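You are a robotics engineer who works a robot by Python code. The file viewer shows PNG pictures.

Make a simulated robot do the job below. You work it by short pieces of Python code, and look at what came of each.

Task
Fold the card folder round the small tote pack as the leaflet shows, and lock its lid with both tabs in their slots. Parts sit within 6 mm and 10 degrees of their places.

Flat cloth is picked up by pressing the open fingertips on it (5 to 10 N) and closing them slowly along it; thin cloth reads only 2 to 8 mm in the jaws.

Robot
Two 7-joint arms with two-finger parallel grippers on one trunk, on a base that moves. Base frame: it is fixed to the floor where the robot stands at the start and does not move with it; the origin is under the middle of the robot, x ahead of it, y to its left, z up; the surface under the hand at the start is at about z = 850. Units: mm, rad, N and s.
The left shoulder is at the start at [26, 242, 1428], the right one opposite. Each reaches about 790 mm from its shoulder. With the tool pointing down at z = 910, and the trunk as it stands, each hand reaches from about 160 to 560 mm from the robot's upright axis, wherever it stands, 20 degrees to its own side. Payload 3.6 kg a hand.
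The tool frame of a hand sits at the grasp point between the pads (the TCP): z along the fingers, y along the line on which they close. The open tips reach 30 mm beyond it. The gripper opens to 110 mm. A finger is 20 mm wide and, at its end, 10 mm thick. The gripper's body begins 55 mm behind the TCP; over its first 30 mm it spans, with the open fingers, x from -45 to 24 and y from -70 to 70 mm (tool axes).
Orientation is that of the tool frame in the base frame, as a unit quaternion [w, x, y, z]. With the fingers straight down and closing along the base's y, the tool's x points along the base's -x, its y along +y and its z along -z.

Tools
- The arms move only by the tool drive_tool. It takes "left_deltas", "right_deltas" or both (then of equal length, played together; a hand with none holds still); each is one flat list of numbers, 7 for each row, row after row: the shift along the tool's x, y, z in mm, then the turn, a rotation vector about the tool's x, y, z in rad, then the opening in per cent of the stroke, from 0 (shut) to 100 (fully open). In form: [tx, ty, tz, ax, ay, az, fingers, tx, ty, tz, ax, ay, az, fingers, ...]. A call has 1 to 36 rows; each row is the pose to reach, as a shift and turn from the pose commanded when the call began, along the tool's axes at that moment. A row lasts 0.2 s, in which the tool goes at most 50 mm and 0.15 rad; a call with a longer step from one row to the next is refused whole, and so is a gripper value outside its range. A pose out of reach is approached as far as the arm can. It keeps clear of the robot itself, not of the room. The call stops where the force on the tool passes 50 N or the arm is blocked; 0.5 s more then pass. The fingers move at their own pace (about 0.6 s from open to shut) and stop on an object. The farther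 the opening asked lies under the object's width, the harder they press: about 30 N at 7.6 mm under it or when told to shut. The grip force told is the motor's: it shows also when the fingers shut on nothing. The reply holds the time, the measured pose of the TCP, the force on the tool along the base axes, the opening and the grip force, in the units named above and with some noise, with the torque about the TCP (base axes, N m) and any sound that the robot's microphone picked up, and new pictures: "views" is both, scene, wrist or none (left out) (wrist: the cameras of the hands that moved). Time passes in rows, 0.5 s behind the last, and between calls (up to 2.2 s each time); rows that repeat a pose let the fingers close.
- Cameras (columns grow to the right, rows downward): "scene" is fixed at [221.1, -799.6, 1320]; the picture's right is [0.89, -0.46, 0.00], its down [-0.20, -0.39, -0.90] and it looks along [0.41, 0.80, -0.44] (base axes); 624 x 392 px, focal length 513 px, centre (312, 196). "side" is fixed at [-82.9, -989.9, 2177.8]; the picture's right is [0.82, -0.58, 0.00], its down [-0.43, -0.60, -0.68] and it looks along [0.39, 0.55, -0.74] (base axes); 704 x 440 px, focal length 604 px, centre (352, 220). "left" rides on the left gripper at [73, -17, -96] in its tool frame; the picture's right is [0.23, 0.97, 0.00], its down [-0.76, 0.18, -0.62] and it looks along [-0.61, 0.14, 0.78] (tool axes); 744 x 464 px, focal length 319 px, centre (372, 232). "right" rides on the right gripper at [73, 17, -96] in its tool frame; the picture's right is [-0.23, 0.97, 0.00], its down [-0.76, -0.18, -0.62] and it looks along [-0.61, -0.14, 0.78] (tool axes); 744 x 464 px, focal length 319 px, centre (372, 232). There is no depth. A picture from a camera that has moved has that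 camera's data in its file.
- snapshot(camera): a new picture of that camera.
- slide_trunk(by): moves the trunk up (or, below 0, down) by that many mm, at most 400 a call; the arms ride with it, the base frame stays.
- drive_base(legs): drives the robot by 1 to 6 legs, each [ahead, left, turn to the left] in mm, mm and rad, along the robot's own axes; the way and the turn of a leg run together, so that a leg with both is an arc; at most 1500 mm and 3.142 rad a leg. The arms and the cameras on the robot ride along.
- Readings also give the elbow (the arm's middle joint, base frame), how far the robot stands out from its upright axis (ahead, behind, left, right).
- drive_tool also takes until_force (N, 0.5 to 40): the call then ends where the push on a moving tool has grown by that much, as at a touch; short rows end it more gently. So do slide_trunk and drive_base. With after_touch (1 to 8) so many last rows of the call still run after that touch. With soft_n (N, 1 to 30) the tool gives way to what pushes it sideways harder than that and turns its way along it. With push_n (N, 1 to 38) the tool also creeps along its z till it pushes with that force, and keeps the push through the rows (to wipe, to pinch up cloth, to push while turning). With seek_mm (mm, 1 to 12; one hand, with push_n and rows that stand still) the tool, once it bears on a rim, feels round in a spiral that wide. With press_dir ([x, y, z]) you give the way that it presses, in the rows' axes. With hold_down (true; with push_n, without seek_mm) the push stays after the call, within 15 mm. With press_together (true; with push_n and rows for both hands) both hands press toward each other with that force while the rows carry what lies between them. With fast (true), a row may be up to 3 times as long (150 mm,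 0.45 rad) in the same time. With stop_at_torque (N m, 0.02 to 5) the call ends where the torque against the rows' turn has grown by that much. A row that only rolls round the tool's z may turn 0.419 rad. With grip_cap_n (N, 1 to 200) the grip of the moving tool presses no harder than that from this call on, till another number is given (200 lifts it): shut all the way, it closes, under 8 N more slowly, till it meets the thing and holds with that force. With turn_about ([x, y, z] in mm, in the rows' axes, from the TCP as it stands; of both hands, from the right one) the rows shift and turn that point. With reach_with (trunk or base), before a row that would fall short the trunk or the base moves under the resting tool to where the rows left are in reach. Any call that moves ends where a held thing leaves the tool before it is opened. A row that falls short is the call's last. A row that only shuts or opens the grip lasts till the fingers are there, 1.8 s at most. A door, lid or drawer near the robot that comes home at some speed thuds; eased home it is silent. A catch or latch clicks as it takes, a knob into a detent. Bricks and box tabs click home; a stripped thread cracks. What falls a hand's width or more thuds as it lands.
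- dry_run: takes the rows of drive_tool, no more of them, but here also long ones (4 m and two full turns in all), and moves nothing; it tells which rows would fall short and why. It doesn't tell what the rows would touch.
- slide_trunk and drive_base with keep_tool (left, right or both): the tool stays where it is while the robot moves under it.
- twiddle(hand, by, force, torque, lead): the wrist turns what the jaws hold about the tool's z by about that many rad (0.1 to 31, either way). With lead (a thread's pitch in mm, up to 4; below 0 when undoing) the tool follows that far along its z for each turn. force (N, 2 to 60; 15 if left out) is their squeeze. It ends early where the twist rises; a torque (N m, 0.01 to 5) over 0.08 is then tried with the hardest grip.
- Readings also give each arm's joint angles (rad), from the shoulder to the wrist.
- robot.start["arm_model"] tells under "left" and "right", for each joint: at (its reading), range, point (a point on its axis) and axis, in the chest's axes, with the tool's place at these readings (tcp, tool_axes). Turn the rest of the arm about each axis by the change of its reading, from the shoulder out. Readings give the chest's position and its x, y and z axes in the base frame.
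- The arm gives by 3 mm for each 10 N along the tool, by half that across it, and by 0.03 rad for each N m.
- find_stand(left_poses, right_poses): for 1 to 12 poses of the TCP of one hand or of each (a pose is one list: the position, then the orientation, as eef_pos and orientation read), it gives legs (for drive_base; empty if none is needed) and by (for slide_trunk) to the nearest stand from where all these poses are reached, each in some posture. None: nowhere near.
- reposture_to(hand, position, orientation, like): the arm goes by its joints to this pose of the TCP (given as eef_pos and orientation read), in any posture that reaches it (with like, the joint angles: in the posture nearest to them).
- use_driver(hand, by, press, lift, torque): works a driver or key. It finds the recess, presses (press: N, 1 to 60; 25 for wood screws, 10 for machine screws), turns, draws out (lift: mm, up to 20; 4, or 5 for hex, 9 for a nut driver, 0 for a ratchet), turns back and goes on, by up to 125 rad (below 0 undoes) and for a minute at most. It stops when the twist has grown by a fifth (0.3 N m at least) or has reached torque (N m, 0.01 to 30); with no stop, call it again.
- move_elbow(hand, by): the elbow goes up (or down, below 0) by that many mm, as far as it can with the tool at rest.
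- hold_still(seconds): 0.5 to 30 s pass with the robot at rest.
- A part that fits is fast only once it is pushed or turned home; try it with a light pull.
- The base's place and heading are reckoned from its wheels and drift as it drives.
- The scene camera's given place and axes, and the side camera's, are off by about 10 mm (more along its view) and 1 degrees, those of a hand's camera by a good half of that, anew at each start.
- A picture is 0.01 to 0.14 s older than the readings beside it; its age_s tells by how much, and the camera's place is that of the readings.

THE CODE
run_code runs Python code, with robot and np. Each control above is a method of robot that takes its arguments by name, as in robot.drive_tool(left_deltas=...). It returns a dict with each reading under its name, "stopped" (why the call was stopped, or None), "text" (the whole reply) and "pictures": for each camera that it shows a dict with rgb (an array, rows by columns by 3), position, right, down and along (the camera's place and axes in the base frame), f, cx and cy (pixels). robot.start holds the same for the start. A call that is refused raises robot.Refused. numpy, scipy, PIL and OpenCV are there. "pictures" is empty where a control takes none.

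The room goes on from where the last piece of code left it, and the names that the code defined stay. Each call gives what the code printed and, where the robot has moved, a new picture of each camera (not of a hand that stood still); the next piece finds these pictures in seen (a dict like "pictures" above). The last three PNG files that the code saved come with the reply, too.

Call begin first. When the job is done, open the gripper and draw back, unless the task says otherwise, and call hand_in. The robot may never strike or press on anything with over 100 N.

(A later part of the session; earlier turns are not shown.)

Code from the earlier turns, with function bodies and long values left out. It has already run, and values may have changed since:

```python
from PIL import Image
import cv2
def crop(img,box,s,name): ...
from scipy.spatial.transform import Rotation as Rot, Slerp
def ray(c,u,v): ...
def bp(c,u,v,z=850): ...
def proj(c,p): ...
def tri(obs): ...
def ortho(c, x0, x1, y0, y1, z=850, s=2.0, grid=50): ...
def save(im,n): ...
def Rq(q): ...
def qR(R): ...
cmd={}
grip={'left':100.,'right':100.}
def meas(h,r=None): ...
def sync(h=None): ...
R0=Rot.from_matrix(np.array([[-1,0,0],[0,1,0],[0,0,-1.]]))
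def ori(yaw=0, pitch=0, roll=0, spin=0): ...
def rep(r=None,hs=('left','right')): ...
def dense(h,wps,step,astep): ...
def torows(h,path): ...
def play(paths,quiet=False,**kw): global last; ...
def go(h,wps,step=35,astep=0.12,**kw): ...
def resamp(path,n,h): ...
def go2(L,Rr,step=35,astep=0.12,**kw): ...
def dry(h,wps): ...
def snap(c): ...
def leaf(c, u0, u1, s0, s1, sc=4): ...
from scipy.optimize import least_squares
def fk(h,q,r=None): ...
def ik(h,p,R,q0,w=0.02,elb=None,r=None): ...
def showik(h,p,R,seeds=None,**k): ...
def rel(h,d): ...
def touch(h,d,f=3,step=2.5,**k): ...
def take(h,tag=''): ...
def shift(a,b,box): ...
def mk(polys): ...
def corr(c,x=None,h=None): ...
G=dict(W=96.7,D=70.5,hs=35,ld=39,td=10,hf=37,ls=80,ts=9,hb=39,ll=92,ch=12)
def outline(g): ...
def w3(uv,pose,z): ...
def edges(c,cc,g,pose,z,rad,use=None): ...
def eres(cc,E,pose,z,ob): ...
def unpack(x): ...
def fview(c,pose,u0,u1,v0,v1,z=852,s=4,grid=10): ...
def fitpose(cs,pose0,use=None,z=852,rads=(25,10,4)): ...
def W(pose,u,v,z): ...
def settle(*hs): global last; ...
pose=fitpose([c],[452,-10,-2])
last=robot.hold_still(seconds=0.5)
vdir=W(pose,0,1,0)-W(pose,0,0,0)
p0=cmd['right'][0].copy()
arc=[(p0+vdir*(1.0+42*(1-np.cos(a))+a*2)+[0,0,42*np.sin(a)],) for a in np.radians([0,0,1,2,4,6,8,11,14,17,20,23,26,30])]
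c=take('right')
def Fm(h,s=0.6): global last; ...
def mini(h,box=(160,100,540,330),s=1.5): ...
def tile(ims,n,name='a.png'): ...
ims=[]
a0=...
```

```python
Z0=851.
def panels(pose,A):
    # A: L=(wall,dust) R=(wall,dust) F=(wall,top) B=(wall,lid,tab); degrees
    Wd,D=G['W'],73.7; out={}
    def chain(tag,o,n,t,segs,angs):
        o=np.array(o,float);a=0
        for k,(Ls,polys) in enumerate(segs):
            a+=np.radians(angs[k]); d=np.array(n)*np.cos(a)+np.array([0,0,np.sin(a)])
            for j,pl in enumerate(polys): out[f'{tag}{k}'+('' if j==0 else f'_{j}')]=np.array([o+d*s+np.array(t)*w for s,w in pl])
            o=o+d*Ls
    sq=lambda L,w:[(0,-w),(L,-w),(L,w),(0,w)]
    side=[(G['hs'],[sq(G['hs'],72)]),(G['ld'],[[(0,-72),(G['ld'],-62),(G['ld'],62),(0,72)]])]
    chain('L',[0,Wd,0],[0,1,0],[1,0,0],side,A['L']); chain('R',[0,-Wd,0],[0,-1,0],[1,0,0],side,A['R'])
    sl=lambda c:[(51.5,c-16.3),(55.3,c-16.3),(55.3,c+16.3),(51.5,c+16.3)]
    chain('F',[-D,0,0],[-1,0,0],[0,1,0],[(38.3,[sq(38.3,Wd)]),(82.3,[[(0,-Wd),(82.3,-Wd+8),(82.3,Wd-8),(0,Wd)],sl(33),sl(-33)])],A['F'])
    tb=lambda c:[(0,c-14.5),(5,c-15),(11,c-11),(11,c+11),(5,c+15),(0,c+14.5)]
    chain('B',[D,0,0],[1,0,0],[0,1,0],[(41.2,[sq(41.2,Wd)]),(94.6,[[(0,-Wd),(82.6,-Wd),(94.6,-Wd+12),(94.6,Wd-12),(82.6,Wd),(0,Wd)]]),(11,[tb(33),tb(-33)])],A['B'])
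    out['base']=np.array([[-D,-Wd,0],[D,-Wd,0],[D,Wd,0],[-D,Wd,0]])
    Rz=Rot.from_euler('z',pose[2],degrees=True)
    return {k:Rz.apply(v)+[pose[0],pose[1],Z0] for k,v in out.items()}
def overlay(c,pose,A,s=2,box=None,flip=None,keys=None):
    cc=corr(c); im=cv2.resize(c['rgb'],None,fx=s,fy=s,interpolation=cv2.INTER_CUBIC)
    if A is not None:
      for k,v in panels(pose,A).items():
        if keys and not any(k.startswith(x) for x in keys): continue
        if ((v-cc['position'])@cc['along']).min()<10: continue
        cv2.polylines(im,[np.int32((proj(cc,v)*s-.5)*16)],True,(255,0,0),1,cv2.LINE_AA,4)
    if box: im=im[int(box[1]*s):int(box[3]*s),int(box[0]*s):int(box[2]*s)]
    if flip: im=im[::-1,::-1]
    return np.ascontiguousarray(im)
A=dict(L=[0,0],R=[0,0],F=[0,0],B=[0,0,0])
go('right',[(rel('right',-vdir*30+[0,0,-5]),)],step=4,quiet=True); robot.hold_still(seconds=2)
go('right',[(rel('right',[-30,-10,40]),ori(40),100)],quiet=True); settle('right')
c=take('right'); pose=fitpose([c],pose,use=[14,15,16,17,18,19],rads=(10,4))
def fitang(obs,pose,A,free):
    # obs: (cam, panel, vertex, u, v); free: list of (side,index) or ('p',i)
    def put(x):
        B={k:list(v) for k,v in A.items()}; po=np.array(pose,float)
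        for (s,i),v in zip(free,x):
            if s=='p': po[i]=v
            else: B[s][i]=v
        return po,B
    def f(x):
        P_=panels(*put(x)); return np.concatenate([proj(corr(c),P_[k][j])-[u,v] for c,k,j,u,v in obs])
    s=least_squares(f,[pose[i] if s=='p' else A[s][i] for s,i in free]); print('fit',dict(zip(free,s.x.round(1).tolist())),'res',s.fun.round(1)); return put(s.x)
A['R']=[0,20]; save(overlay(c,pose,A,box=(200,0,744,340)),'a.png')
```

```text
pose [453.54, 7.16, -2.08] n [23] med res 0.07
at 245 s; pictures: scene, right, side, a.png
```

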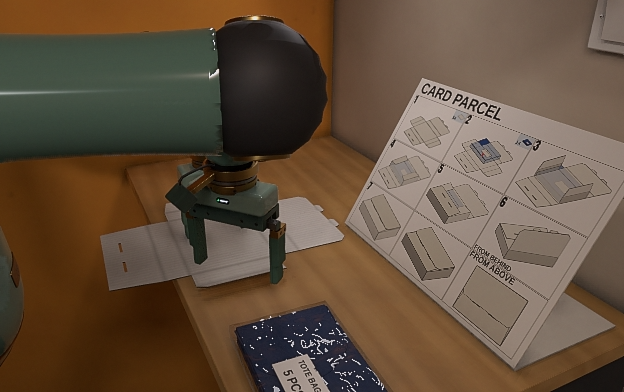

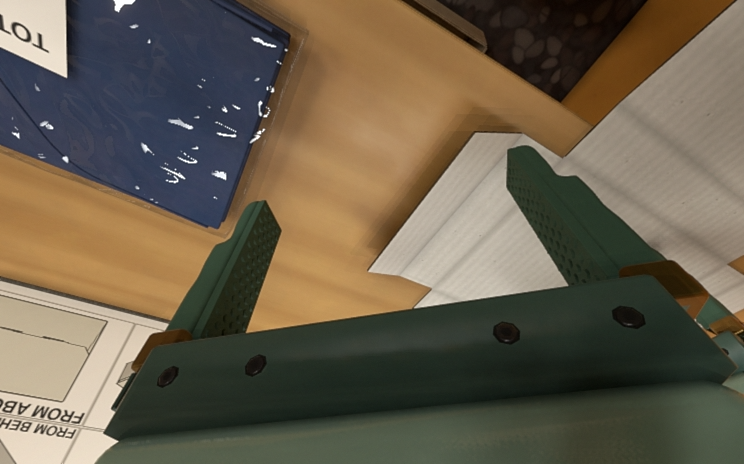

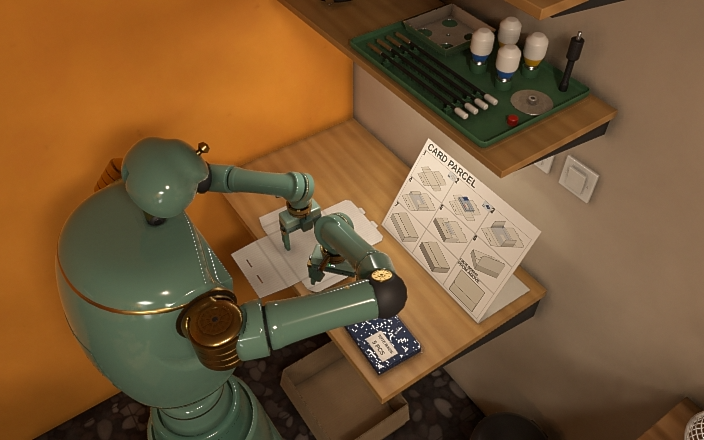

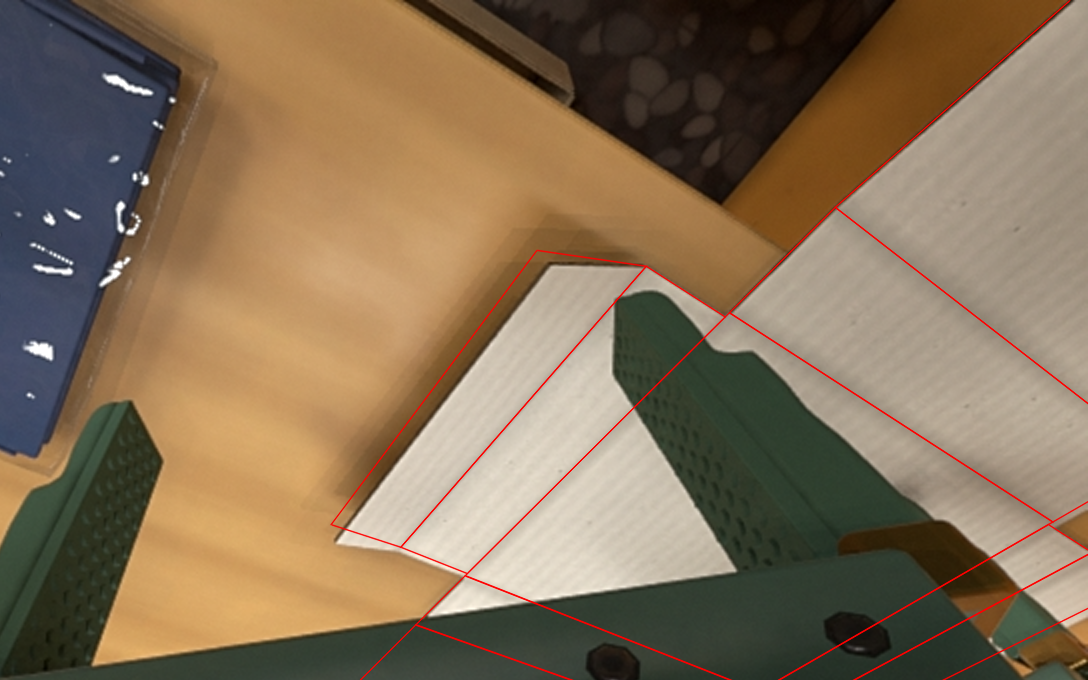

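```python
_,A=fitang([(c,'R1',1,475,132),(c,'R1',2,368.5,271)],pose,A,[('R',1)])
go('right',[(W(pose,0,-200,925),ori(88),0),(W(pose,0,-195,897),)],quiet=True); settle('right'); go('right',[(W(pose,0,-195,897),)],quiet=True)
ims=[]
for v in (-180,-170,-160,-150,-145,-141):
    go('right',[(W(pose,0,v,897),)],step=3,quiet=True); print(v,Fm('right',1.0),last['right_eef_pos']); ims.append(mini('right'))
cA=take('right')
go('right',[(W(pose,0,-195,897),)],step=4,quiet=True); robot.hold_still(seconds=1)
go('right',[(rel('right',[-30,-10,45]),ori(40),100)],quiet=True); settle('right')
c=take('right'); tile(ims,2,'b.png')
A['R']=[0,70]; save(overlay(c,pose,A,box=(200,0,744,340),keys=['R']),'a.png')
```

```text
fit {('R', 1): 29.9} res [ 0.7  0.2  0.5 -1.2]
-180 [ 1.1 -3.4  2.1] [448.1, -173.8, 897.4]
-170 [ 0.1 -3.2  3.1] [447.2, -163.5, 896.4]
-160 [-0.6 -1.9  0.9] [446.2, -152.5, 895.9]
-150 [-0.8 -1.7  2.1] [447.0, -142.9, 896.6]
-145 [-1.  -3.4  0.1] [446.7, -138.4, 896.1]
-141 [ 0.4 -3.1  1.2] [447.8, -133.4, 895.0]
at 266 s; pictures: scene, right, side, b.png, a.png
```

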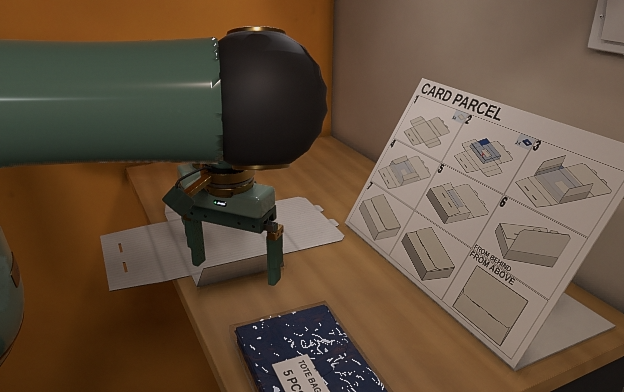

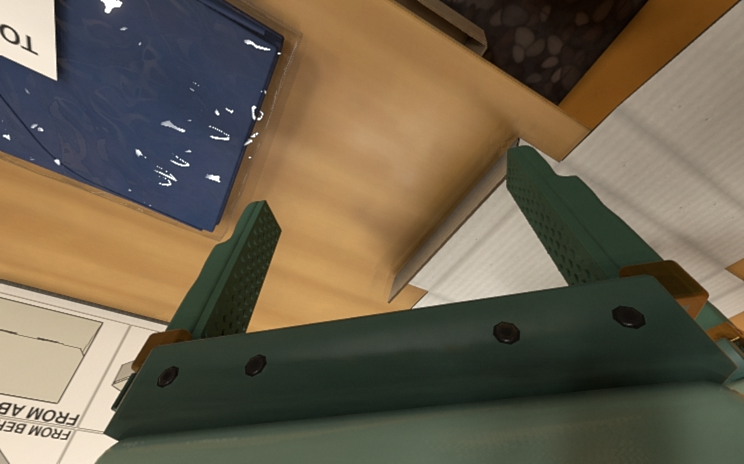

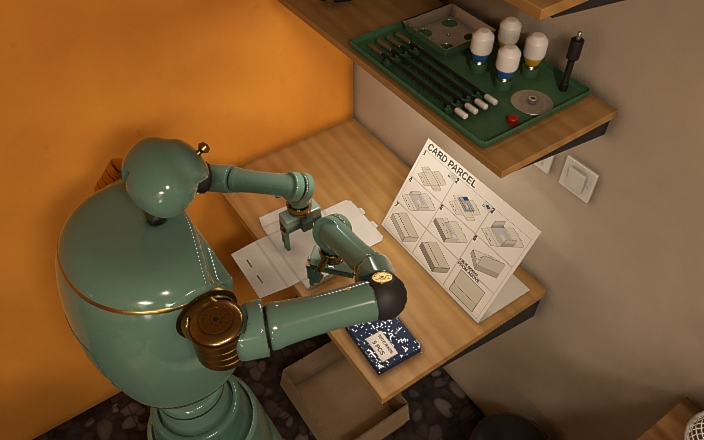

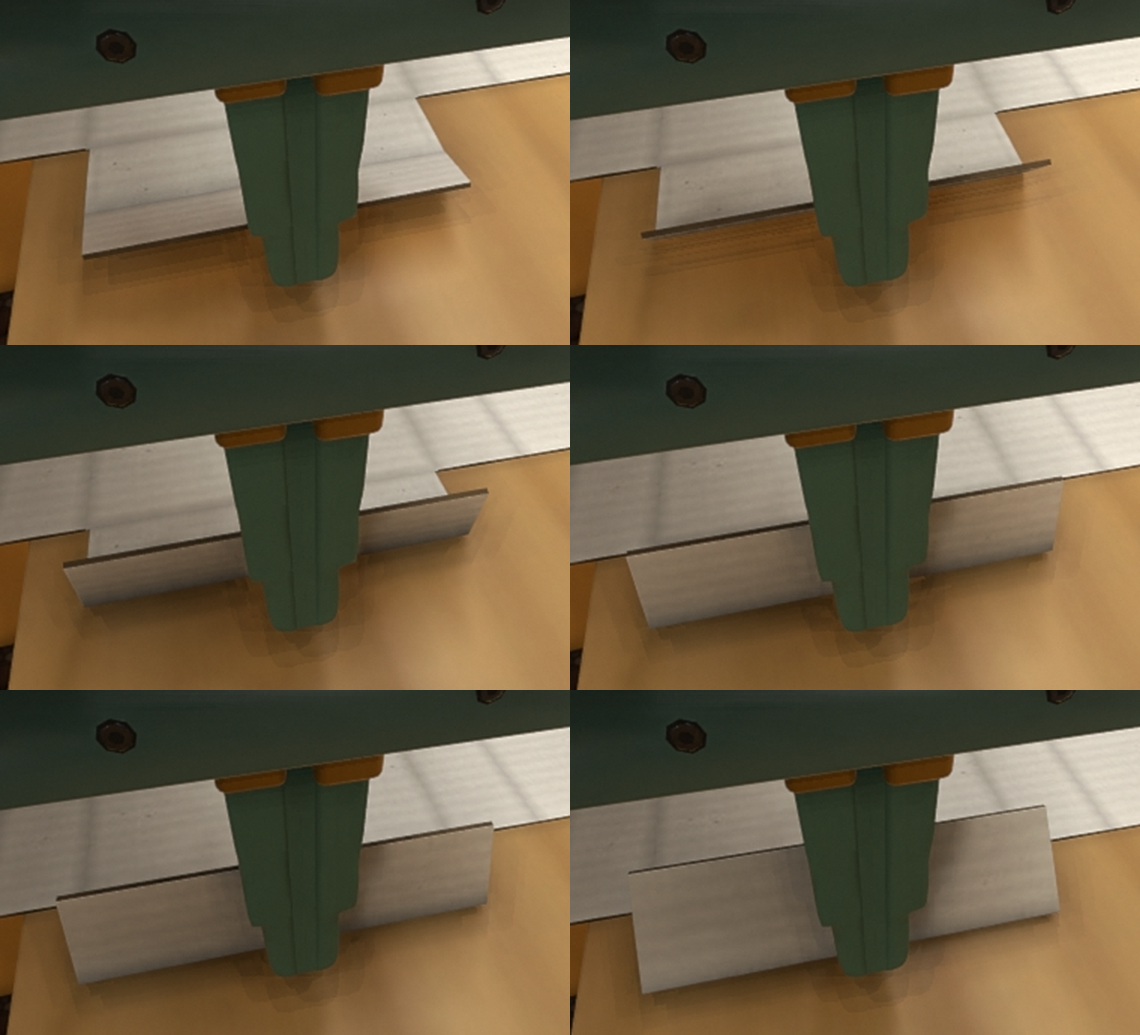

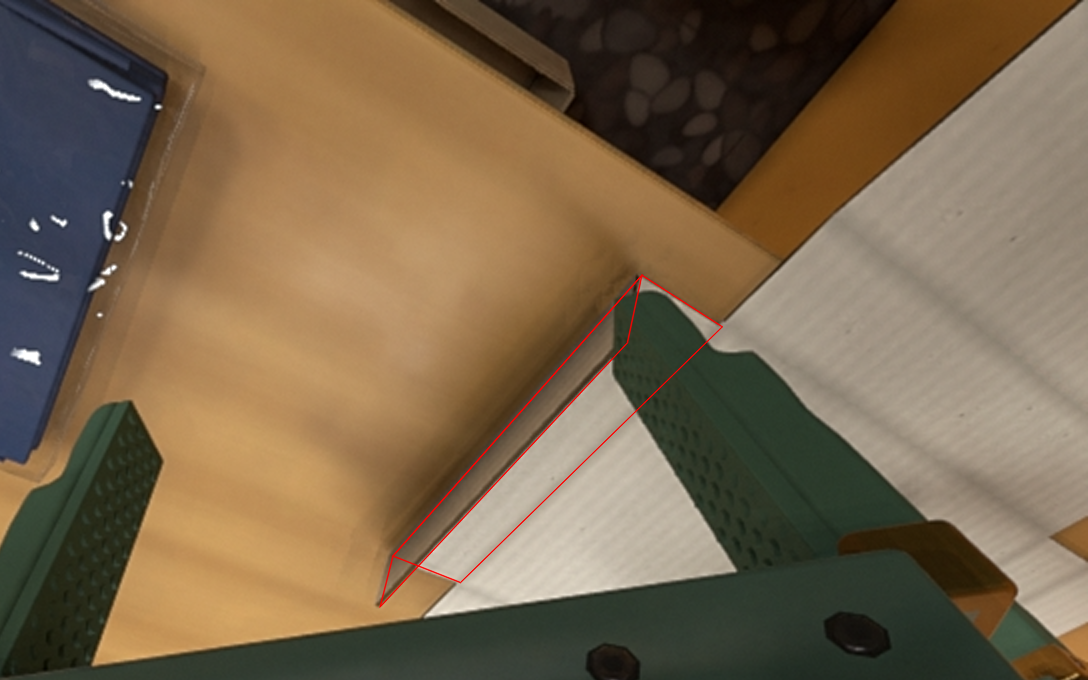

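```python
_=fitang([(cA,'R1',1,544.7,242.7),(cA,'R1',2,267.3,286.7),(cA,'R1',0,536,162.7),(cA,'R1',3,258,216)],pose,A,[('R',1),('R',0),('p',1)])
rep()
```

```text
fit {('R', 1): 106.7, ('R', 0): 4.1, ('p', 1): 6.4} res [-0.4 -0.3 -0.2  0.4 -1.2 -0.3 -0.7  0.8]
t 266.1 stopped: None stands [516.0, 272.0, 452.0, 405.0]
  left p [454.2  30.6 882. ] F [ 1.5  0.9 12.8] T [0.06, 0.04, 0.0] w 87.8 0.0 elb [ 268.7  247.7 1041.3] j [0.89, 0.52, -1.01, 1.72, 1.67, -2.15, 0.09]
  right p [ 415.7 -199.   941.1] F [-0.4  0.3  0.9] T [0.0, -0.01, 0.02] w 109.9 0.0 elb [ 357.  -465.4 1226.1] j [1.69, 0.41, -1.91, 1.86, 1.91, -1.48, 1.19]
at 266 s; pictures: none, as the robot has not moved
```

```python
A['R']=[0,69]
go('right',[([430,-330,1000],ori(60),100)],quiet=True)
sync('left'); go('left',[(rel('left',[0,0,25]),)],quiet=True); settle()
go('left',[(W(pose,0,-5,905),ori(-2),100),(W(pose,0,-5,889),)],quiet=True)
touch('left',[0,0,-20],f=4,step=1.5,quiet=True)
p=cmd['left'][0].copy()
go('left',[(p,)]*5+[(p+[-10,-20,0],ori(1))],step=2,astep=0.005,push_n=12,quiet=True)
p=cmd['left'][0].copy()
go('left',[(p+[-2,-90,0],)],step=2.6,push_n=12)
go('left',[(rel('left',[0,0,90]),)],quiet=True); settle()
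c=take('left'); USE=[0,1,2,3,4,5,6,7,8,9,10,14,15,16,17,18,19]; pose=fitpose([c],[445,-85,0],use=USE)
```

```text
resync left miss [-0.8  1.4 -0.6] 0.008
t 285.5 stopped: None stands [499.0, 272.0, 347.0, 516.0]
  left p [ 441.9 -109.2  882.1] F [-0.1  5.5 12.1] T [0.04, 0.04, -0.01] w 109.2 0.1 elb [ 316.5  151.6 1055. ] j [1.05, 0.21, -1.27, 1.55, 1.65, -2.08, 1.93]
pose [444.78, -85.11, 0.52] n [77] med res 0.24
at 287 s; pictures: scene, right, left, side
```

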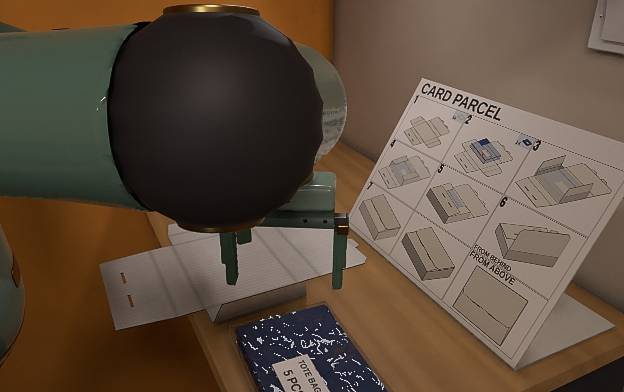

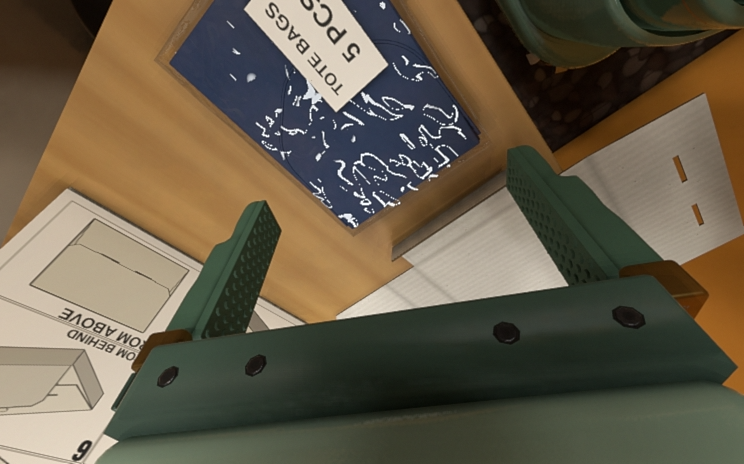

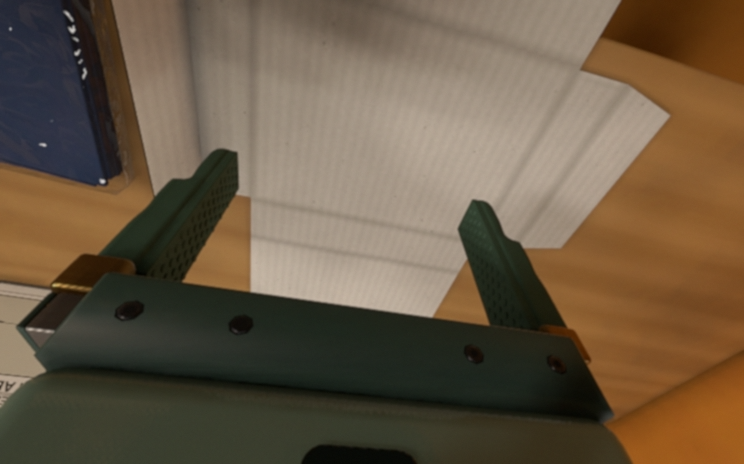

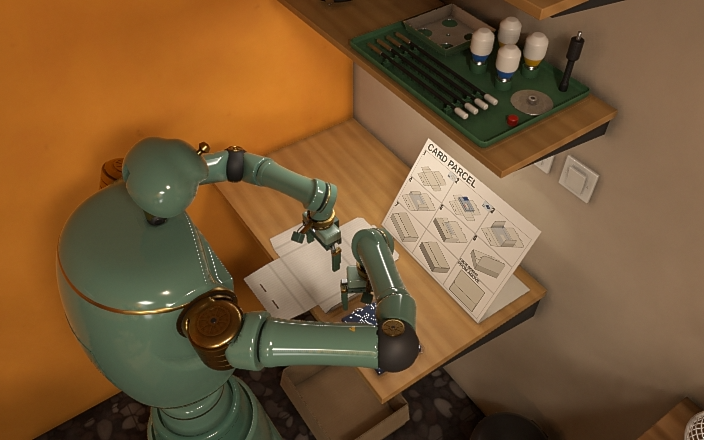

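```python
last=robot.drive_base(legs=[[0,-90,0]]); settle(); print(last['robot x, y, heading'])
go2([([445,-40,1010],ori(-90),75)],[([447,-420,1000],ori(90),75)]); settle()
cl=take('left'); cr=take('right')
pose=fitpose([cl,cr],pose,use=USE)
save(ortho(corr(cr),350,560,-500,-220,z=879,s=3,grid=20),'a.png')
save(ortho(corr(cl),350,560,-500,-220,z=879,s=3,grid=20),'b.png')
```

```text
[-3.0, -217.9, 0.004]
t 293.1 stopped: None stands [503.0, 272.0, 485.0, 514.0]
  left p [ 443.3  -40.1 1011.8] F [ 0.   0.4 -0.1] T [0.02, 0.01, -0.02] w 83.2 0.1 elb [ 296.6  192.9 1114.1] j [1.16, 0.65, -1.02, 1.93, 2.2, -2.45, 0.48]
  right p [ 445.8 -420.2  999.4] F [-0.4 -0.3 -0.3] T [0.02, -0.03, -0.02] w 83.0 0.0 elb [ 299.7 -663.4 1237.9] j [1.73, 0.8, -1.76, 1.93, 2.06, -1.69, 0.07]
pose [444.0, -83.94, 0.4] n [89, 5] med res 0.27
at 294 s; pictures: scene, right, left, side, a.png, b.png
```

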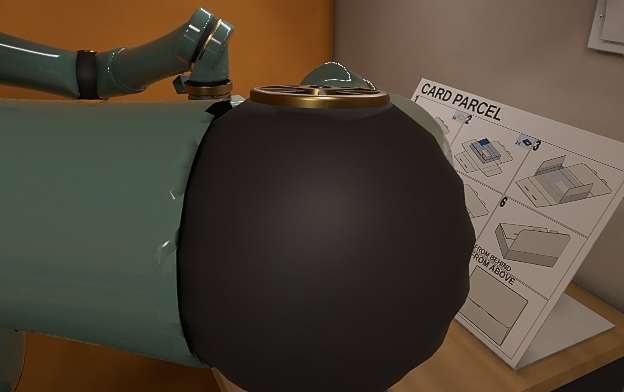

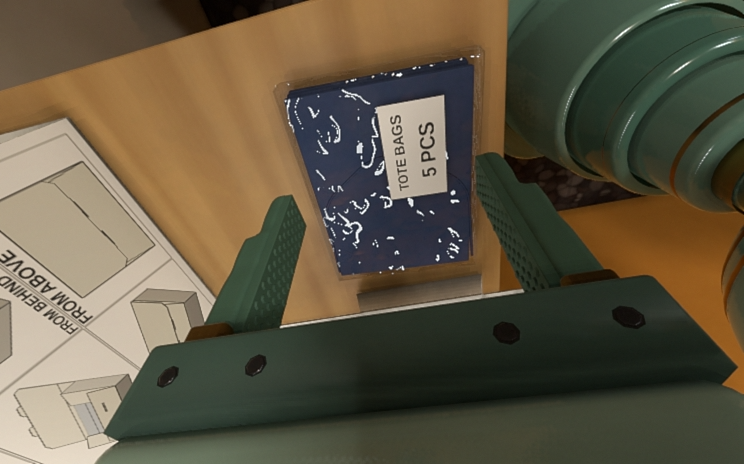

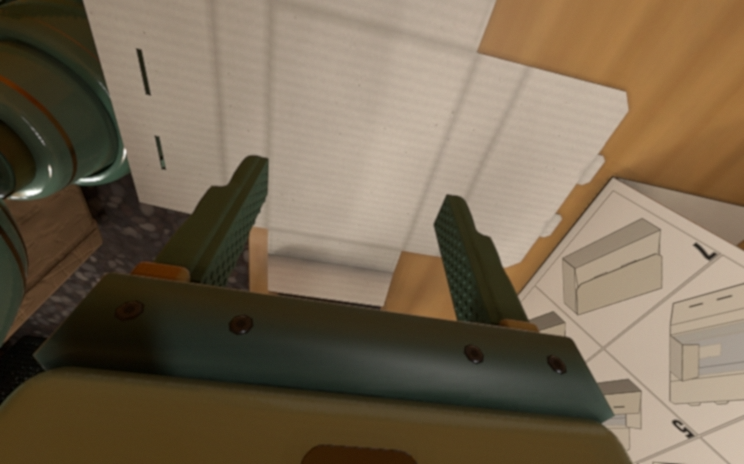

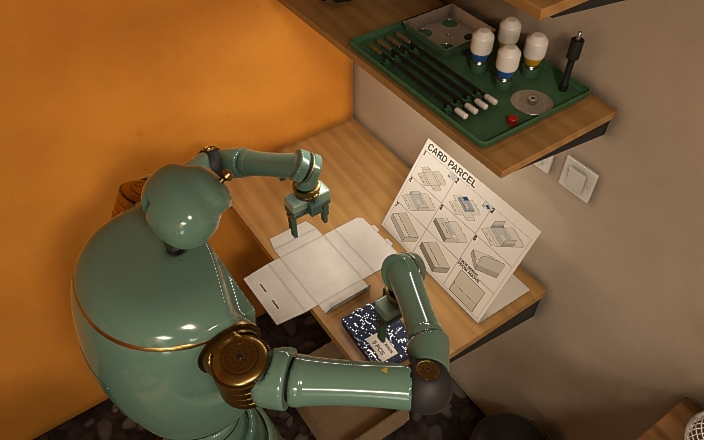

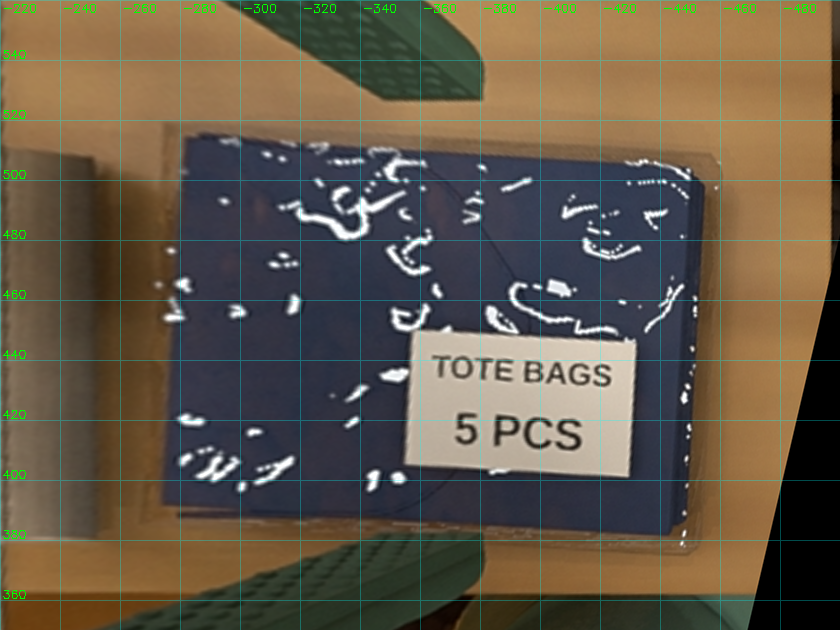

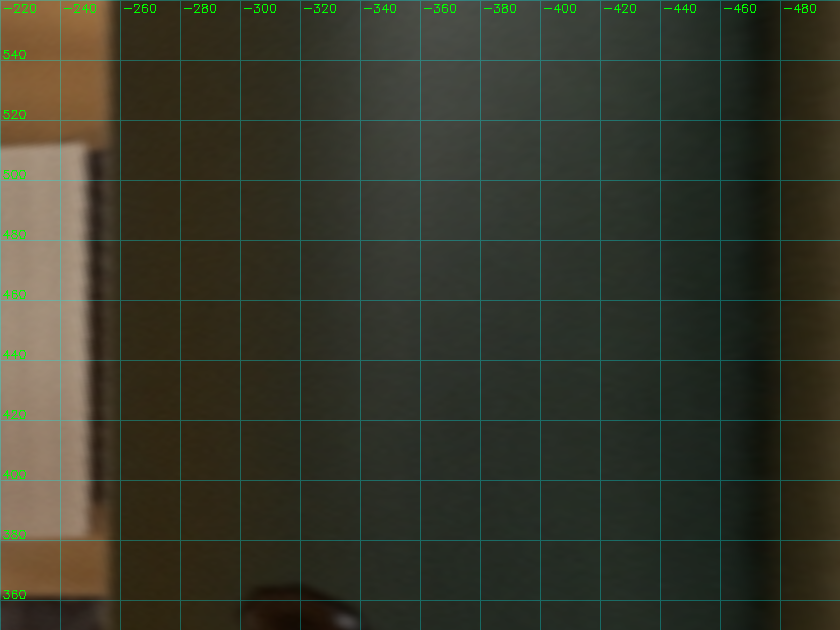

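```python
pk=np.array([447.5,-361,-3.2])
go2([(W(pk,0,107,960),ori(-93.2),75)],[(W(pk,0,-109,960),ori(86.8),75)],quiet=True); settle()
go2([(W(pk,0,107,920),ori(-93.2),75)],[(W(pk,0,-109,920),ori(86.8),75)],step=12,quiet=True); settle()
go2([(W(pk,0,107,885),ori(-93.2),75)],[(W(pk,0,-109,885),ori(86.8),75)],step=4,until_force=6)
```

```text
t 300.1 stopped: None stands [512.0, 272.0, 304.0, 533.0]
  left p [ 454.5 -255.3  885.7] F [0.1 0.5 0.3] T [0.01, -0.01, 0.0] w 83.2 0.0 elb [ 304.    -6.3 1039.4] j [0.97, -0.02, -1.1, 1.34, 1.54, -2.22, 0.25]
  right p [ 443.4 -468.3  883.9] F [0.  0.  0.6] T [0.02, -0.03, 0.01] w 83.0 0.1 elb [ 274.3 -680.5 1175.6] j [1.45, 0.87, -1.79, 1.82, 1.75, -1.47, -0.09]
at 300 s; pictures: scene, right, left, side
```

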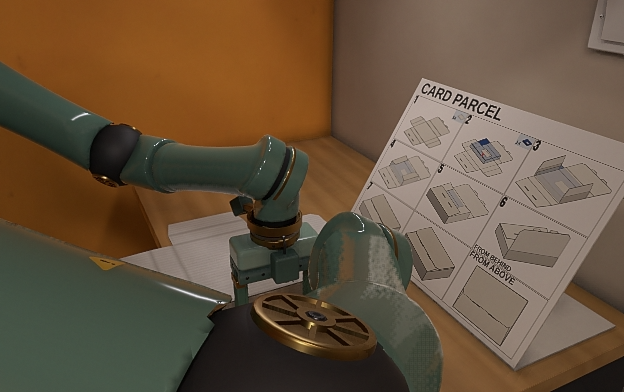

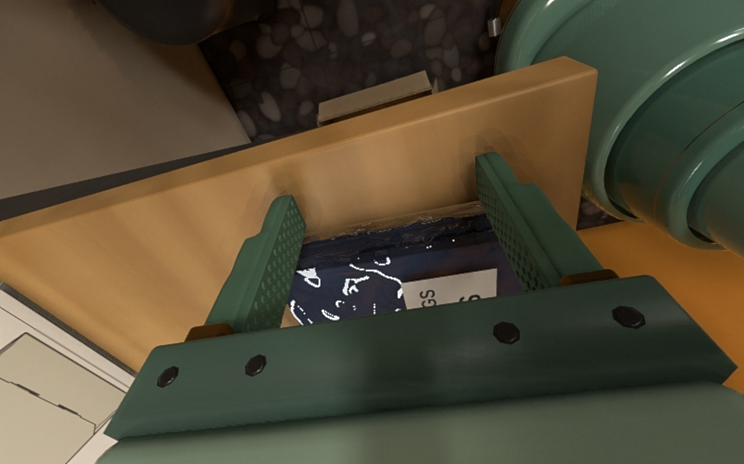

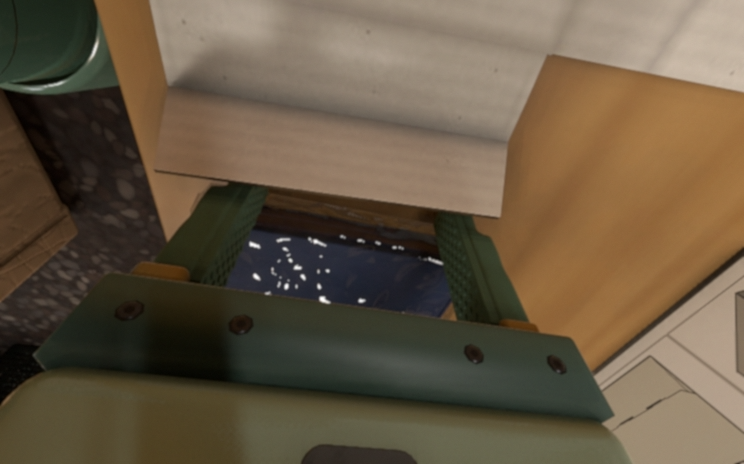

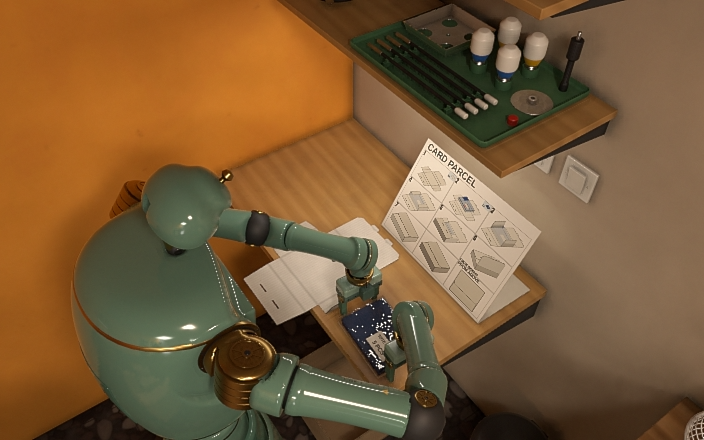

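```python
go2([(W(pk,0,92,885),)],[(W(pk,0,-92,885),)],step=1,until_force=5)
def carry(ds,yaws=None,n=14):
    # ds: list of world shifts of the middle point
    global last
    sync()
    pl,Rl=cmd['left'];pr,Rr=cmd['right']; mid=(pl+pr)/2
    rows={'left':[],'right':[]}
    for i,d in enumerate(ds):
        a=np.radians(yaws[i]) if yaws is not None else 0
        for h,R in (('left',Rl),('right',Rr)):
            rows[h]+=[float(x) for x in list(R.inv().apply(d))+list(R.inv().apply([0,0,a]))+[grip[h]]]
    last=robot.drive_tool(left_deltas=rows['left'],right_deltas=rows['right'],push_n=n,press_together=True,turn_about=[float(x) for x in Rr.inv().apply(mid-pr)])
    sync(); rep(); print('gap',np.linalg.norm(cmd['left'][0]-cmd['right'][0]).round(1))
carry([[0,0,0]]*10+[[0,0,z] for z in (1,3,6,9,12,15,15)])
```

```text
resync left miss [ -0.8 -13.3  -1.2] 0.002
resync right miss [-0.9 12.4  1.3] 0.006
t 301.9 stopped: stopped in row 6 (left hand): the force on the tool changed by as much as was asked; the commanded pose now lies on the row's line, as far along as the tool got stands [511.0, 272.0, 304.0, 531.0]
  left p [ 453.4 -255.8  886.2] F [-0.2  1.1  0. ] T [-0.01, 0.0, -0.02] w 83.2 0.1 elb [ 304.1  -10.6 1039.2] j [0.97, -0.02, -1.1, 1.34, 1.54, -2.22, 0.26]
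  right p [ 443.3 -465.3  883.7] F [-0.1  0.2 -0.1] T [0.02, 0.01, -0.03] w 83.0 0.0 elb [ 276.5 -680.1 1177. ] j [1.46, 0.86, -1.79, 1.82, 1.75, -1.48, -0.07]
t 305.6 stopped: None stands [512.0, 272.0, 304.0, 533.0]
  left p [ 453.5 -256.9  900.4] F [ 0.4 14.   0.5] T [0.1, -0.08, -0.17] w 83.2 0.1 elb [ 308.8  -13.  1046.2] j [1.0, -0.02, -1.1, 1.35, 1.59, -2.26, 0.3]
  right p [ 443.7 -465.3  897.3] F [  0.6 -13.6  -0.5] T [-0.16, 0.06, -0.02] w 83.0 0.1 elb [ 276.6 -682.5 1182.1] j [1.48, 0.87, -1.78, 1.85, 1.78, -1.51, -0.05]
gap 208.7
at 306 s; pictures: scene, right, left, side
```

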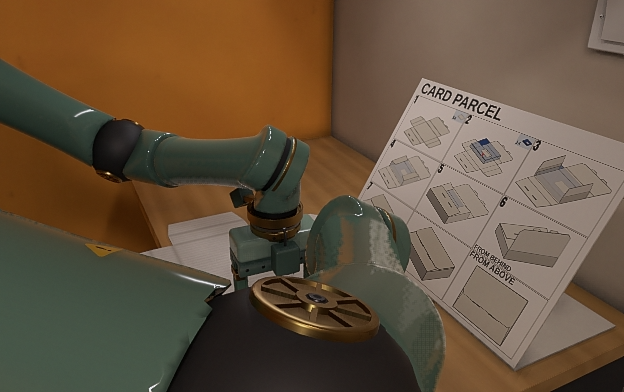

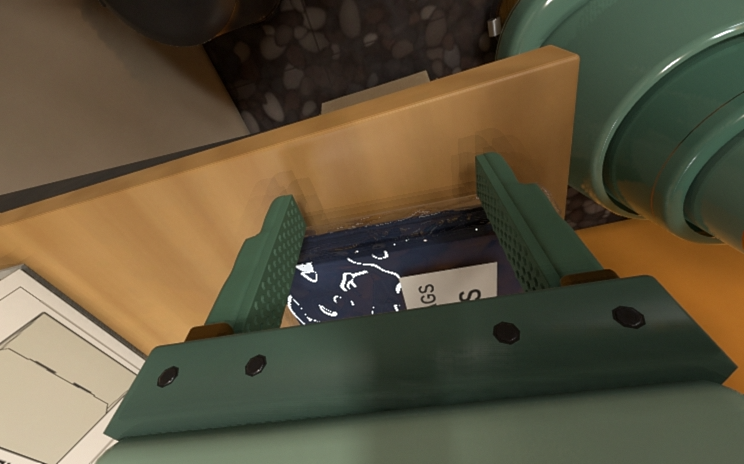

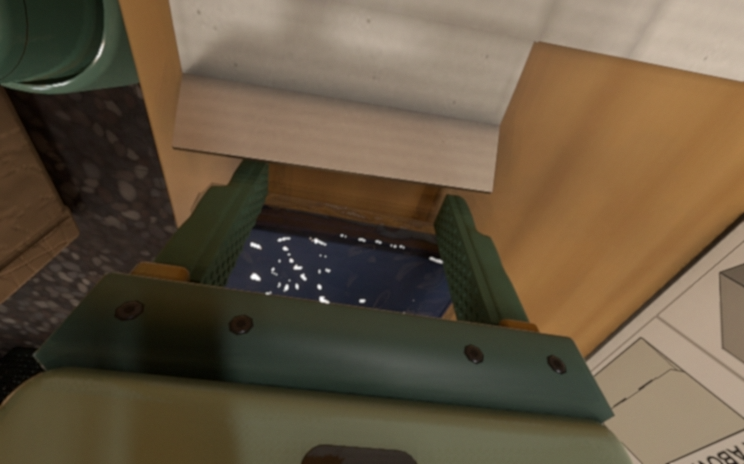

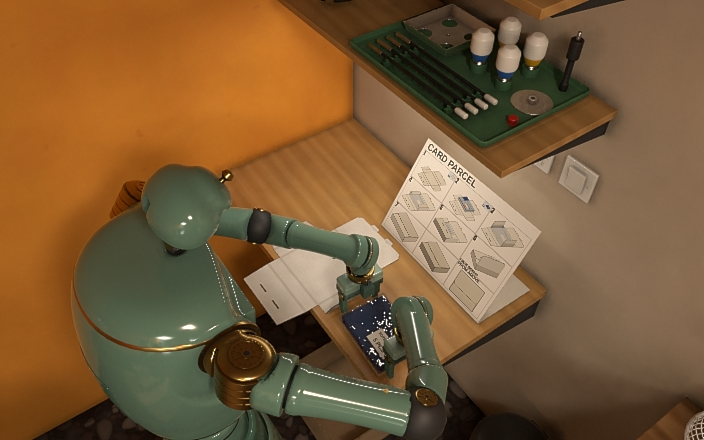

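```python
ds=[[0,0,z] for z in (3,10,20,30,40,46)]; yw=[0]*6
for t in np.linspace(0,1,25)[1:]:
    s_=t*t*(3-2*t); ds.append([-3.5*s_,277*s_,46]); yw.append(3.5*s_)
for z in (40,30,20,12,8,8): ds.append([-3.5,277,z]); yw.append(3.5)
carry(ds,yw)
cl=take('left'); cr=take('right')
for h in ('left','right'): print((cmd[h][1]*R0.inv()).as_euler('zyx',degrees=True))
po2=fitpose([cl,cr],pose,use=[0,1,2,3,4,5,6,8,10,14,15,16,18],rads=(10,4))
```

```text
t 313.3 stopped: None stands [502.0, 272.0, 478.0, 300.0]
  left p [442.7 -40.3 906.8] F [ 0.6 13.4 -0.6] T [-0.84, -0.01, 0.03] w 83.2 0.1 elb [ 261.2  182.8 1052.3] j [0.89, 0.62, -0.98, 1.84, 1.77, -2.2, 0.19]
  right p [ 445.  -127.2  909. ] F [ -0.3 -13.3   0.9] T [0.85, 0.01, 0.1] w 83.0 0.0 elb [ 357.9 -400.8 1165.1] j [1.48, -0.1, -1.75, 1.23, 1.9, -1.58, 0.26]
gap 87.0
[-89.2  -0.1  -1.1]
[90.  -0.2  1.5]
pose [443.71, -82.15, -0.55] n [2, 7] med res 0.38
at 313 s; pictures: scene, right, left, side
```

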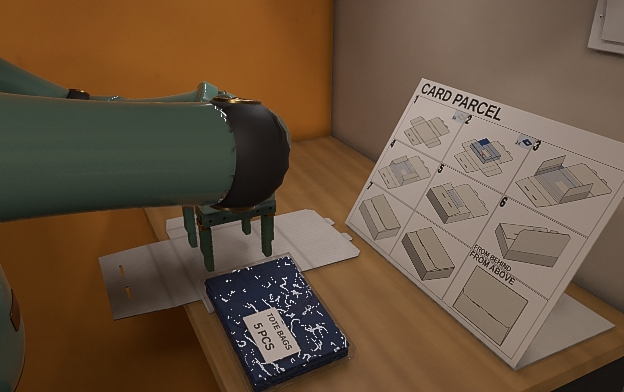

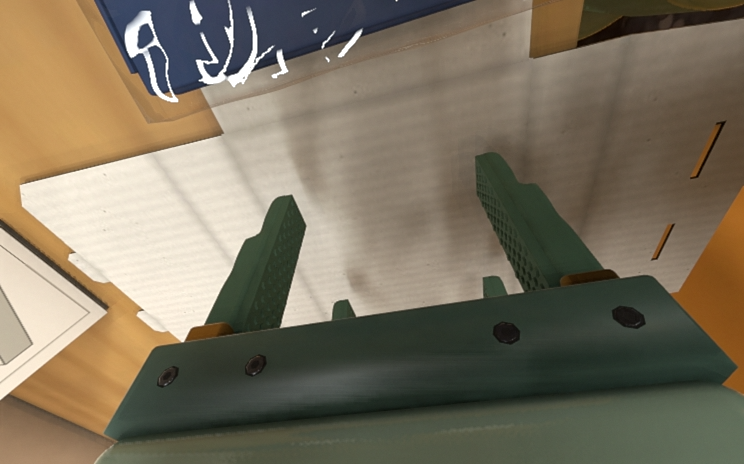

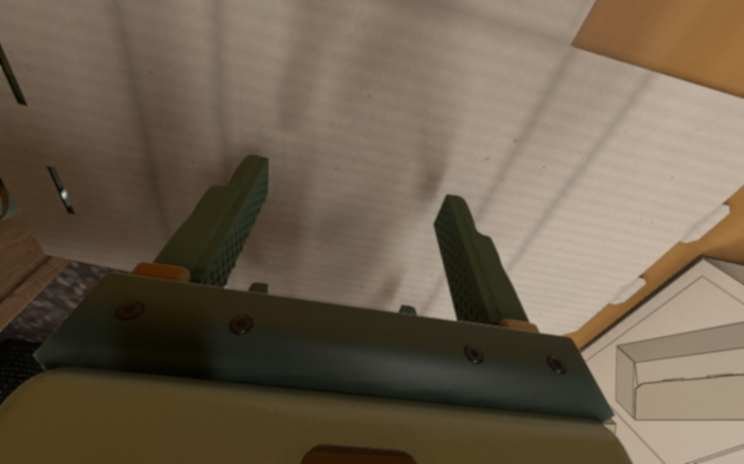

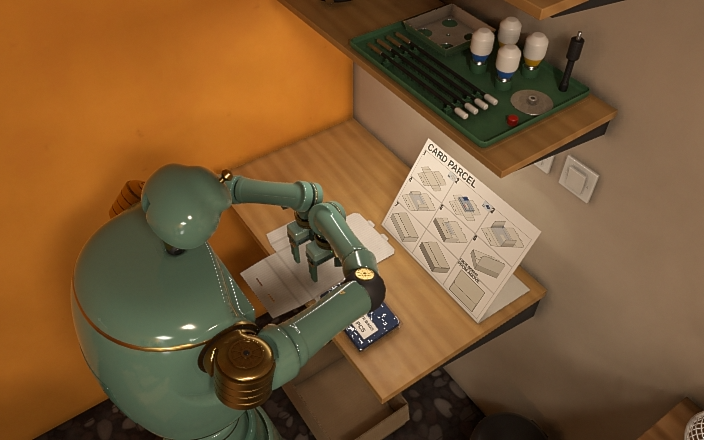

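```python
print(last['text'][-700:])
sync()
go2([(rel('left',[0,40,0]),),(rel('left',[0,70,90]),)],[(rel('right',[0,-15,5]),),(rel('right',[0,-30,100]),)],step=15); settle()
go('right',[([400,-240,1010],ori(0),100)],quiet=True); settle()
cr=take('right'); cl=take('left')
save(ortho(corr(cr),330,600,-420,-100,z=885,s=3,grid=20),'a.png')
s=snap('scene'); crop(s['rgb'],(90,190,400,392),4,'b.png')
pose=fitpose([cl],pose,use=USE)
```

```text
ef_pos: [445.0, -127.2, 909.0]
right_orientation: [-0.011, 0.707, -0.707, -0.008]
right_wrist_force: [-0.3, -13.3, 0.9]
right_wrist_torque: [0.85, 0.01, 0.1]
right_grip_width: 83.0
right_finger_force: 0.0
right_joint angles: [1.482, -0.103, -1.754, 1.23, 1.904, -1.583, 0.264]
right_elbow: [357.9, -400.8, 1165.1]
left joints allow a turn about the tool's z of: [3.316, -2.793]
right joints allow a turn about the tool's z of: [3.142, -3.316]
trunk travel left (down, up): [-346.0, 417.0]
robot x, y, heading: [-3.0, -217.9, 0.004]
stands out: [502.0, 272.0, 478.0, 300.0]
chest position: [38.9, -219.0, 1232.5]
chest axes: [[0.994, 0.0011, -0.1095], [-0.0011, 1.0, -0.0001], [0.1095, 0.0002, 0.994]]
t 315.8 stopped: None stands [501.0, 272.0, 534.0, 295.0]
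  left p [441.1  24.4 996.8] F [-1.2  0.7 -0.2] T [0.01, 0.01, -0.04] w 83.2 0.1 elb [ 257.6  236.1 1122.2] j [1.09, 0.84, -0.97, 1.96, 2.11, -2.32, 0.25]
  right p [ 443.9 -149.6 1011.2] F [ 0.7 -0.2 -0.3] T [0.03, -0.02, 0.04] w 83.0 0.0 elb [ 371.2 -429.6 1234. ] j [1.7, -0.01, -1.69, 1.41, 2.14, -1.74, 0.38]
pose [444.89, -61.69, 0.36] n [123] med res 0.22
at 320 s; pictures: scene, right, left, side, a.png, b.png
```

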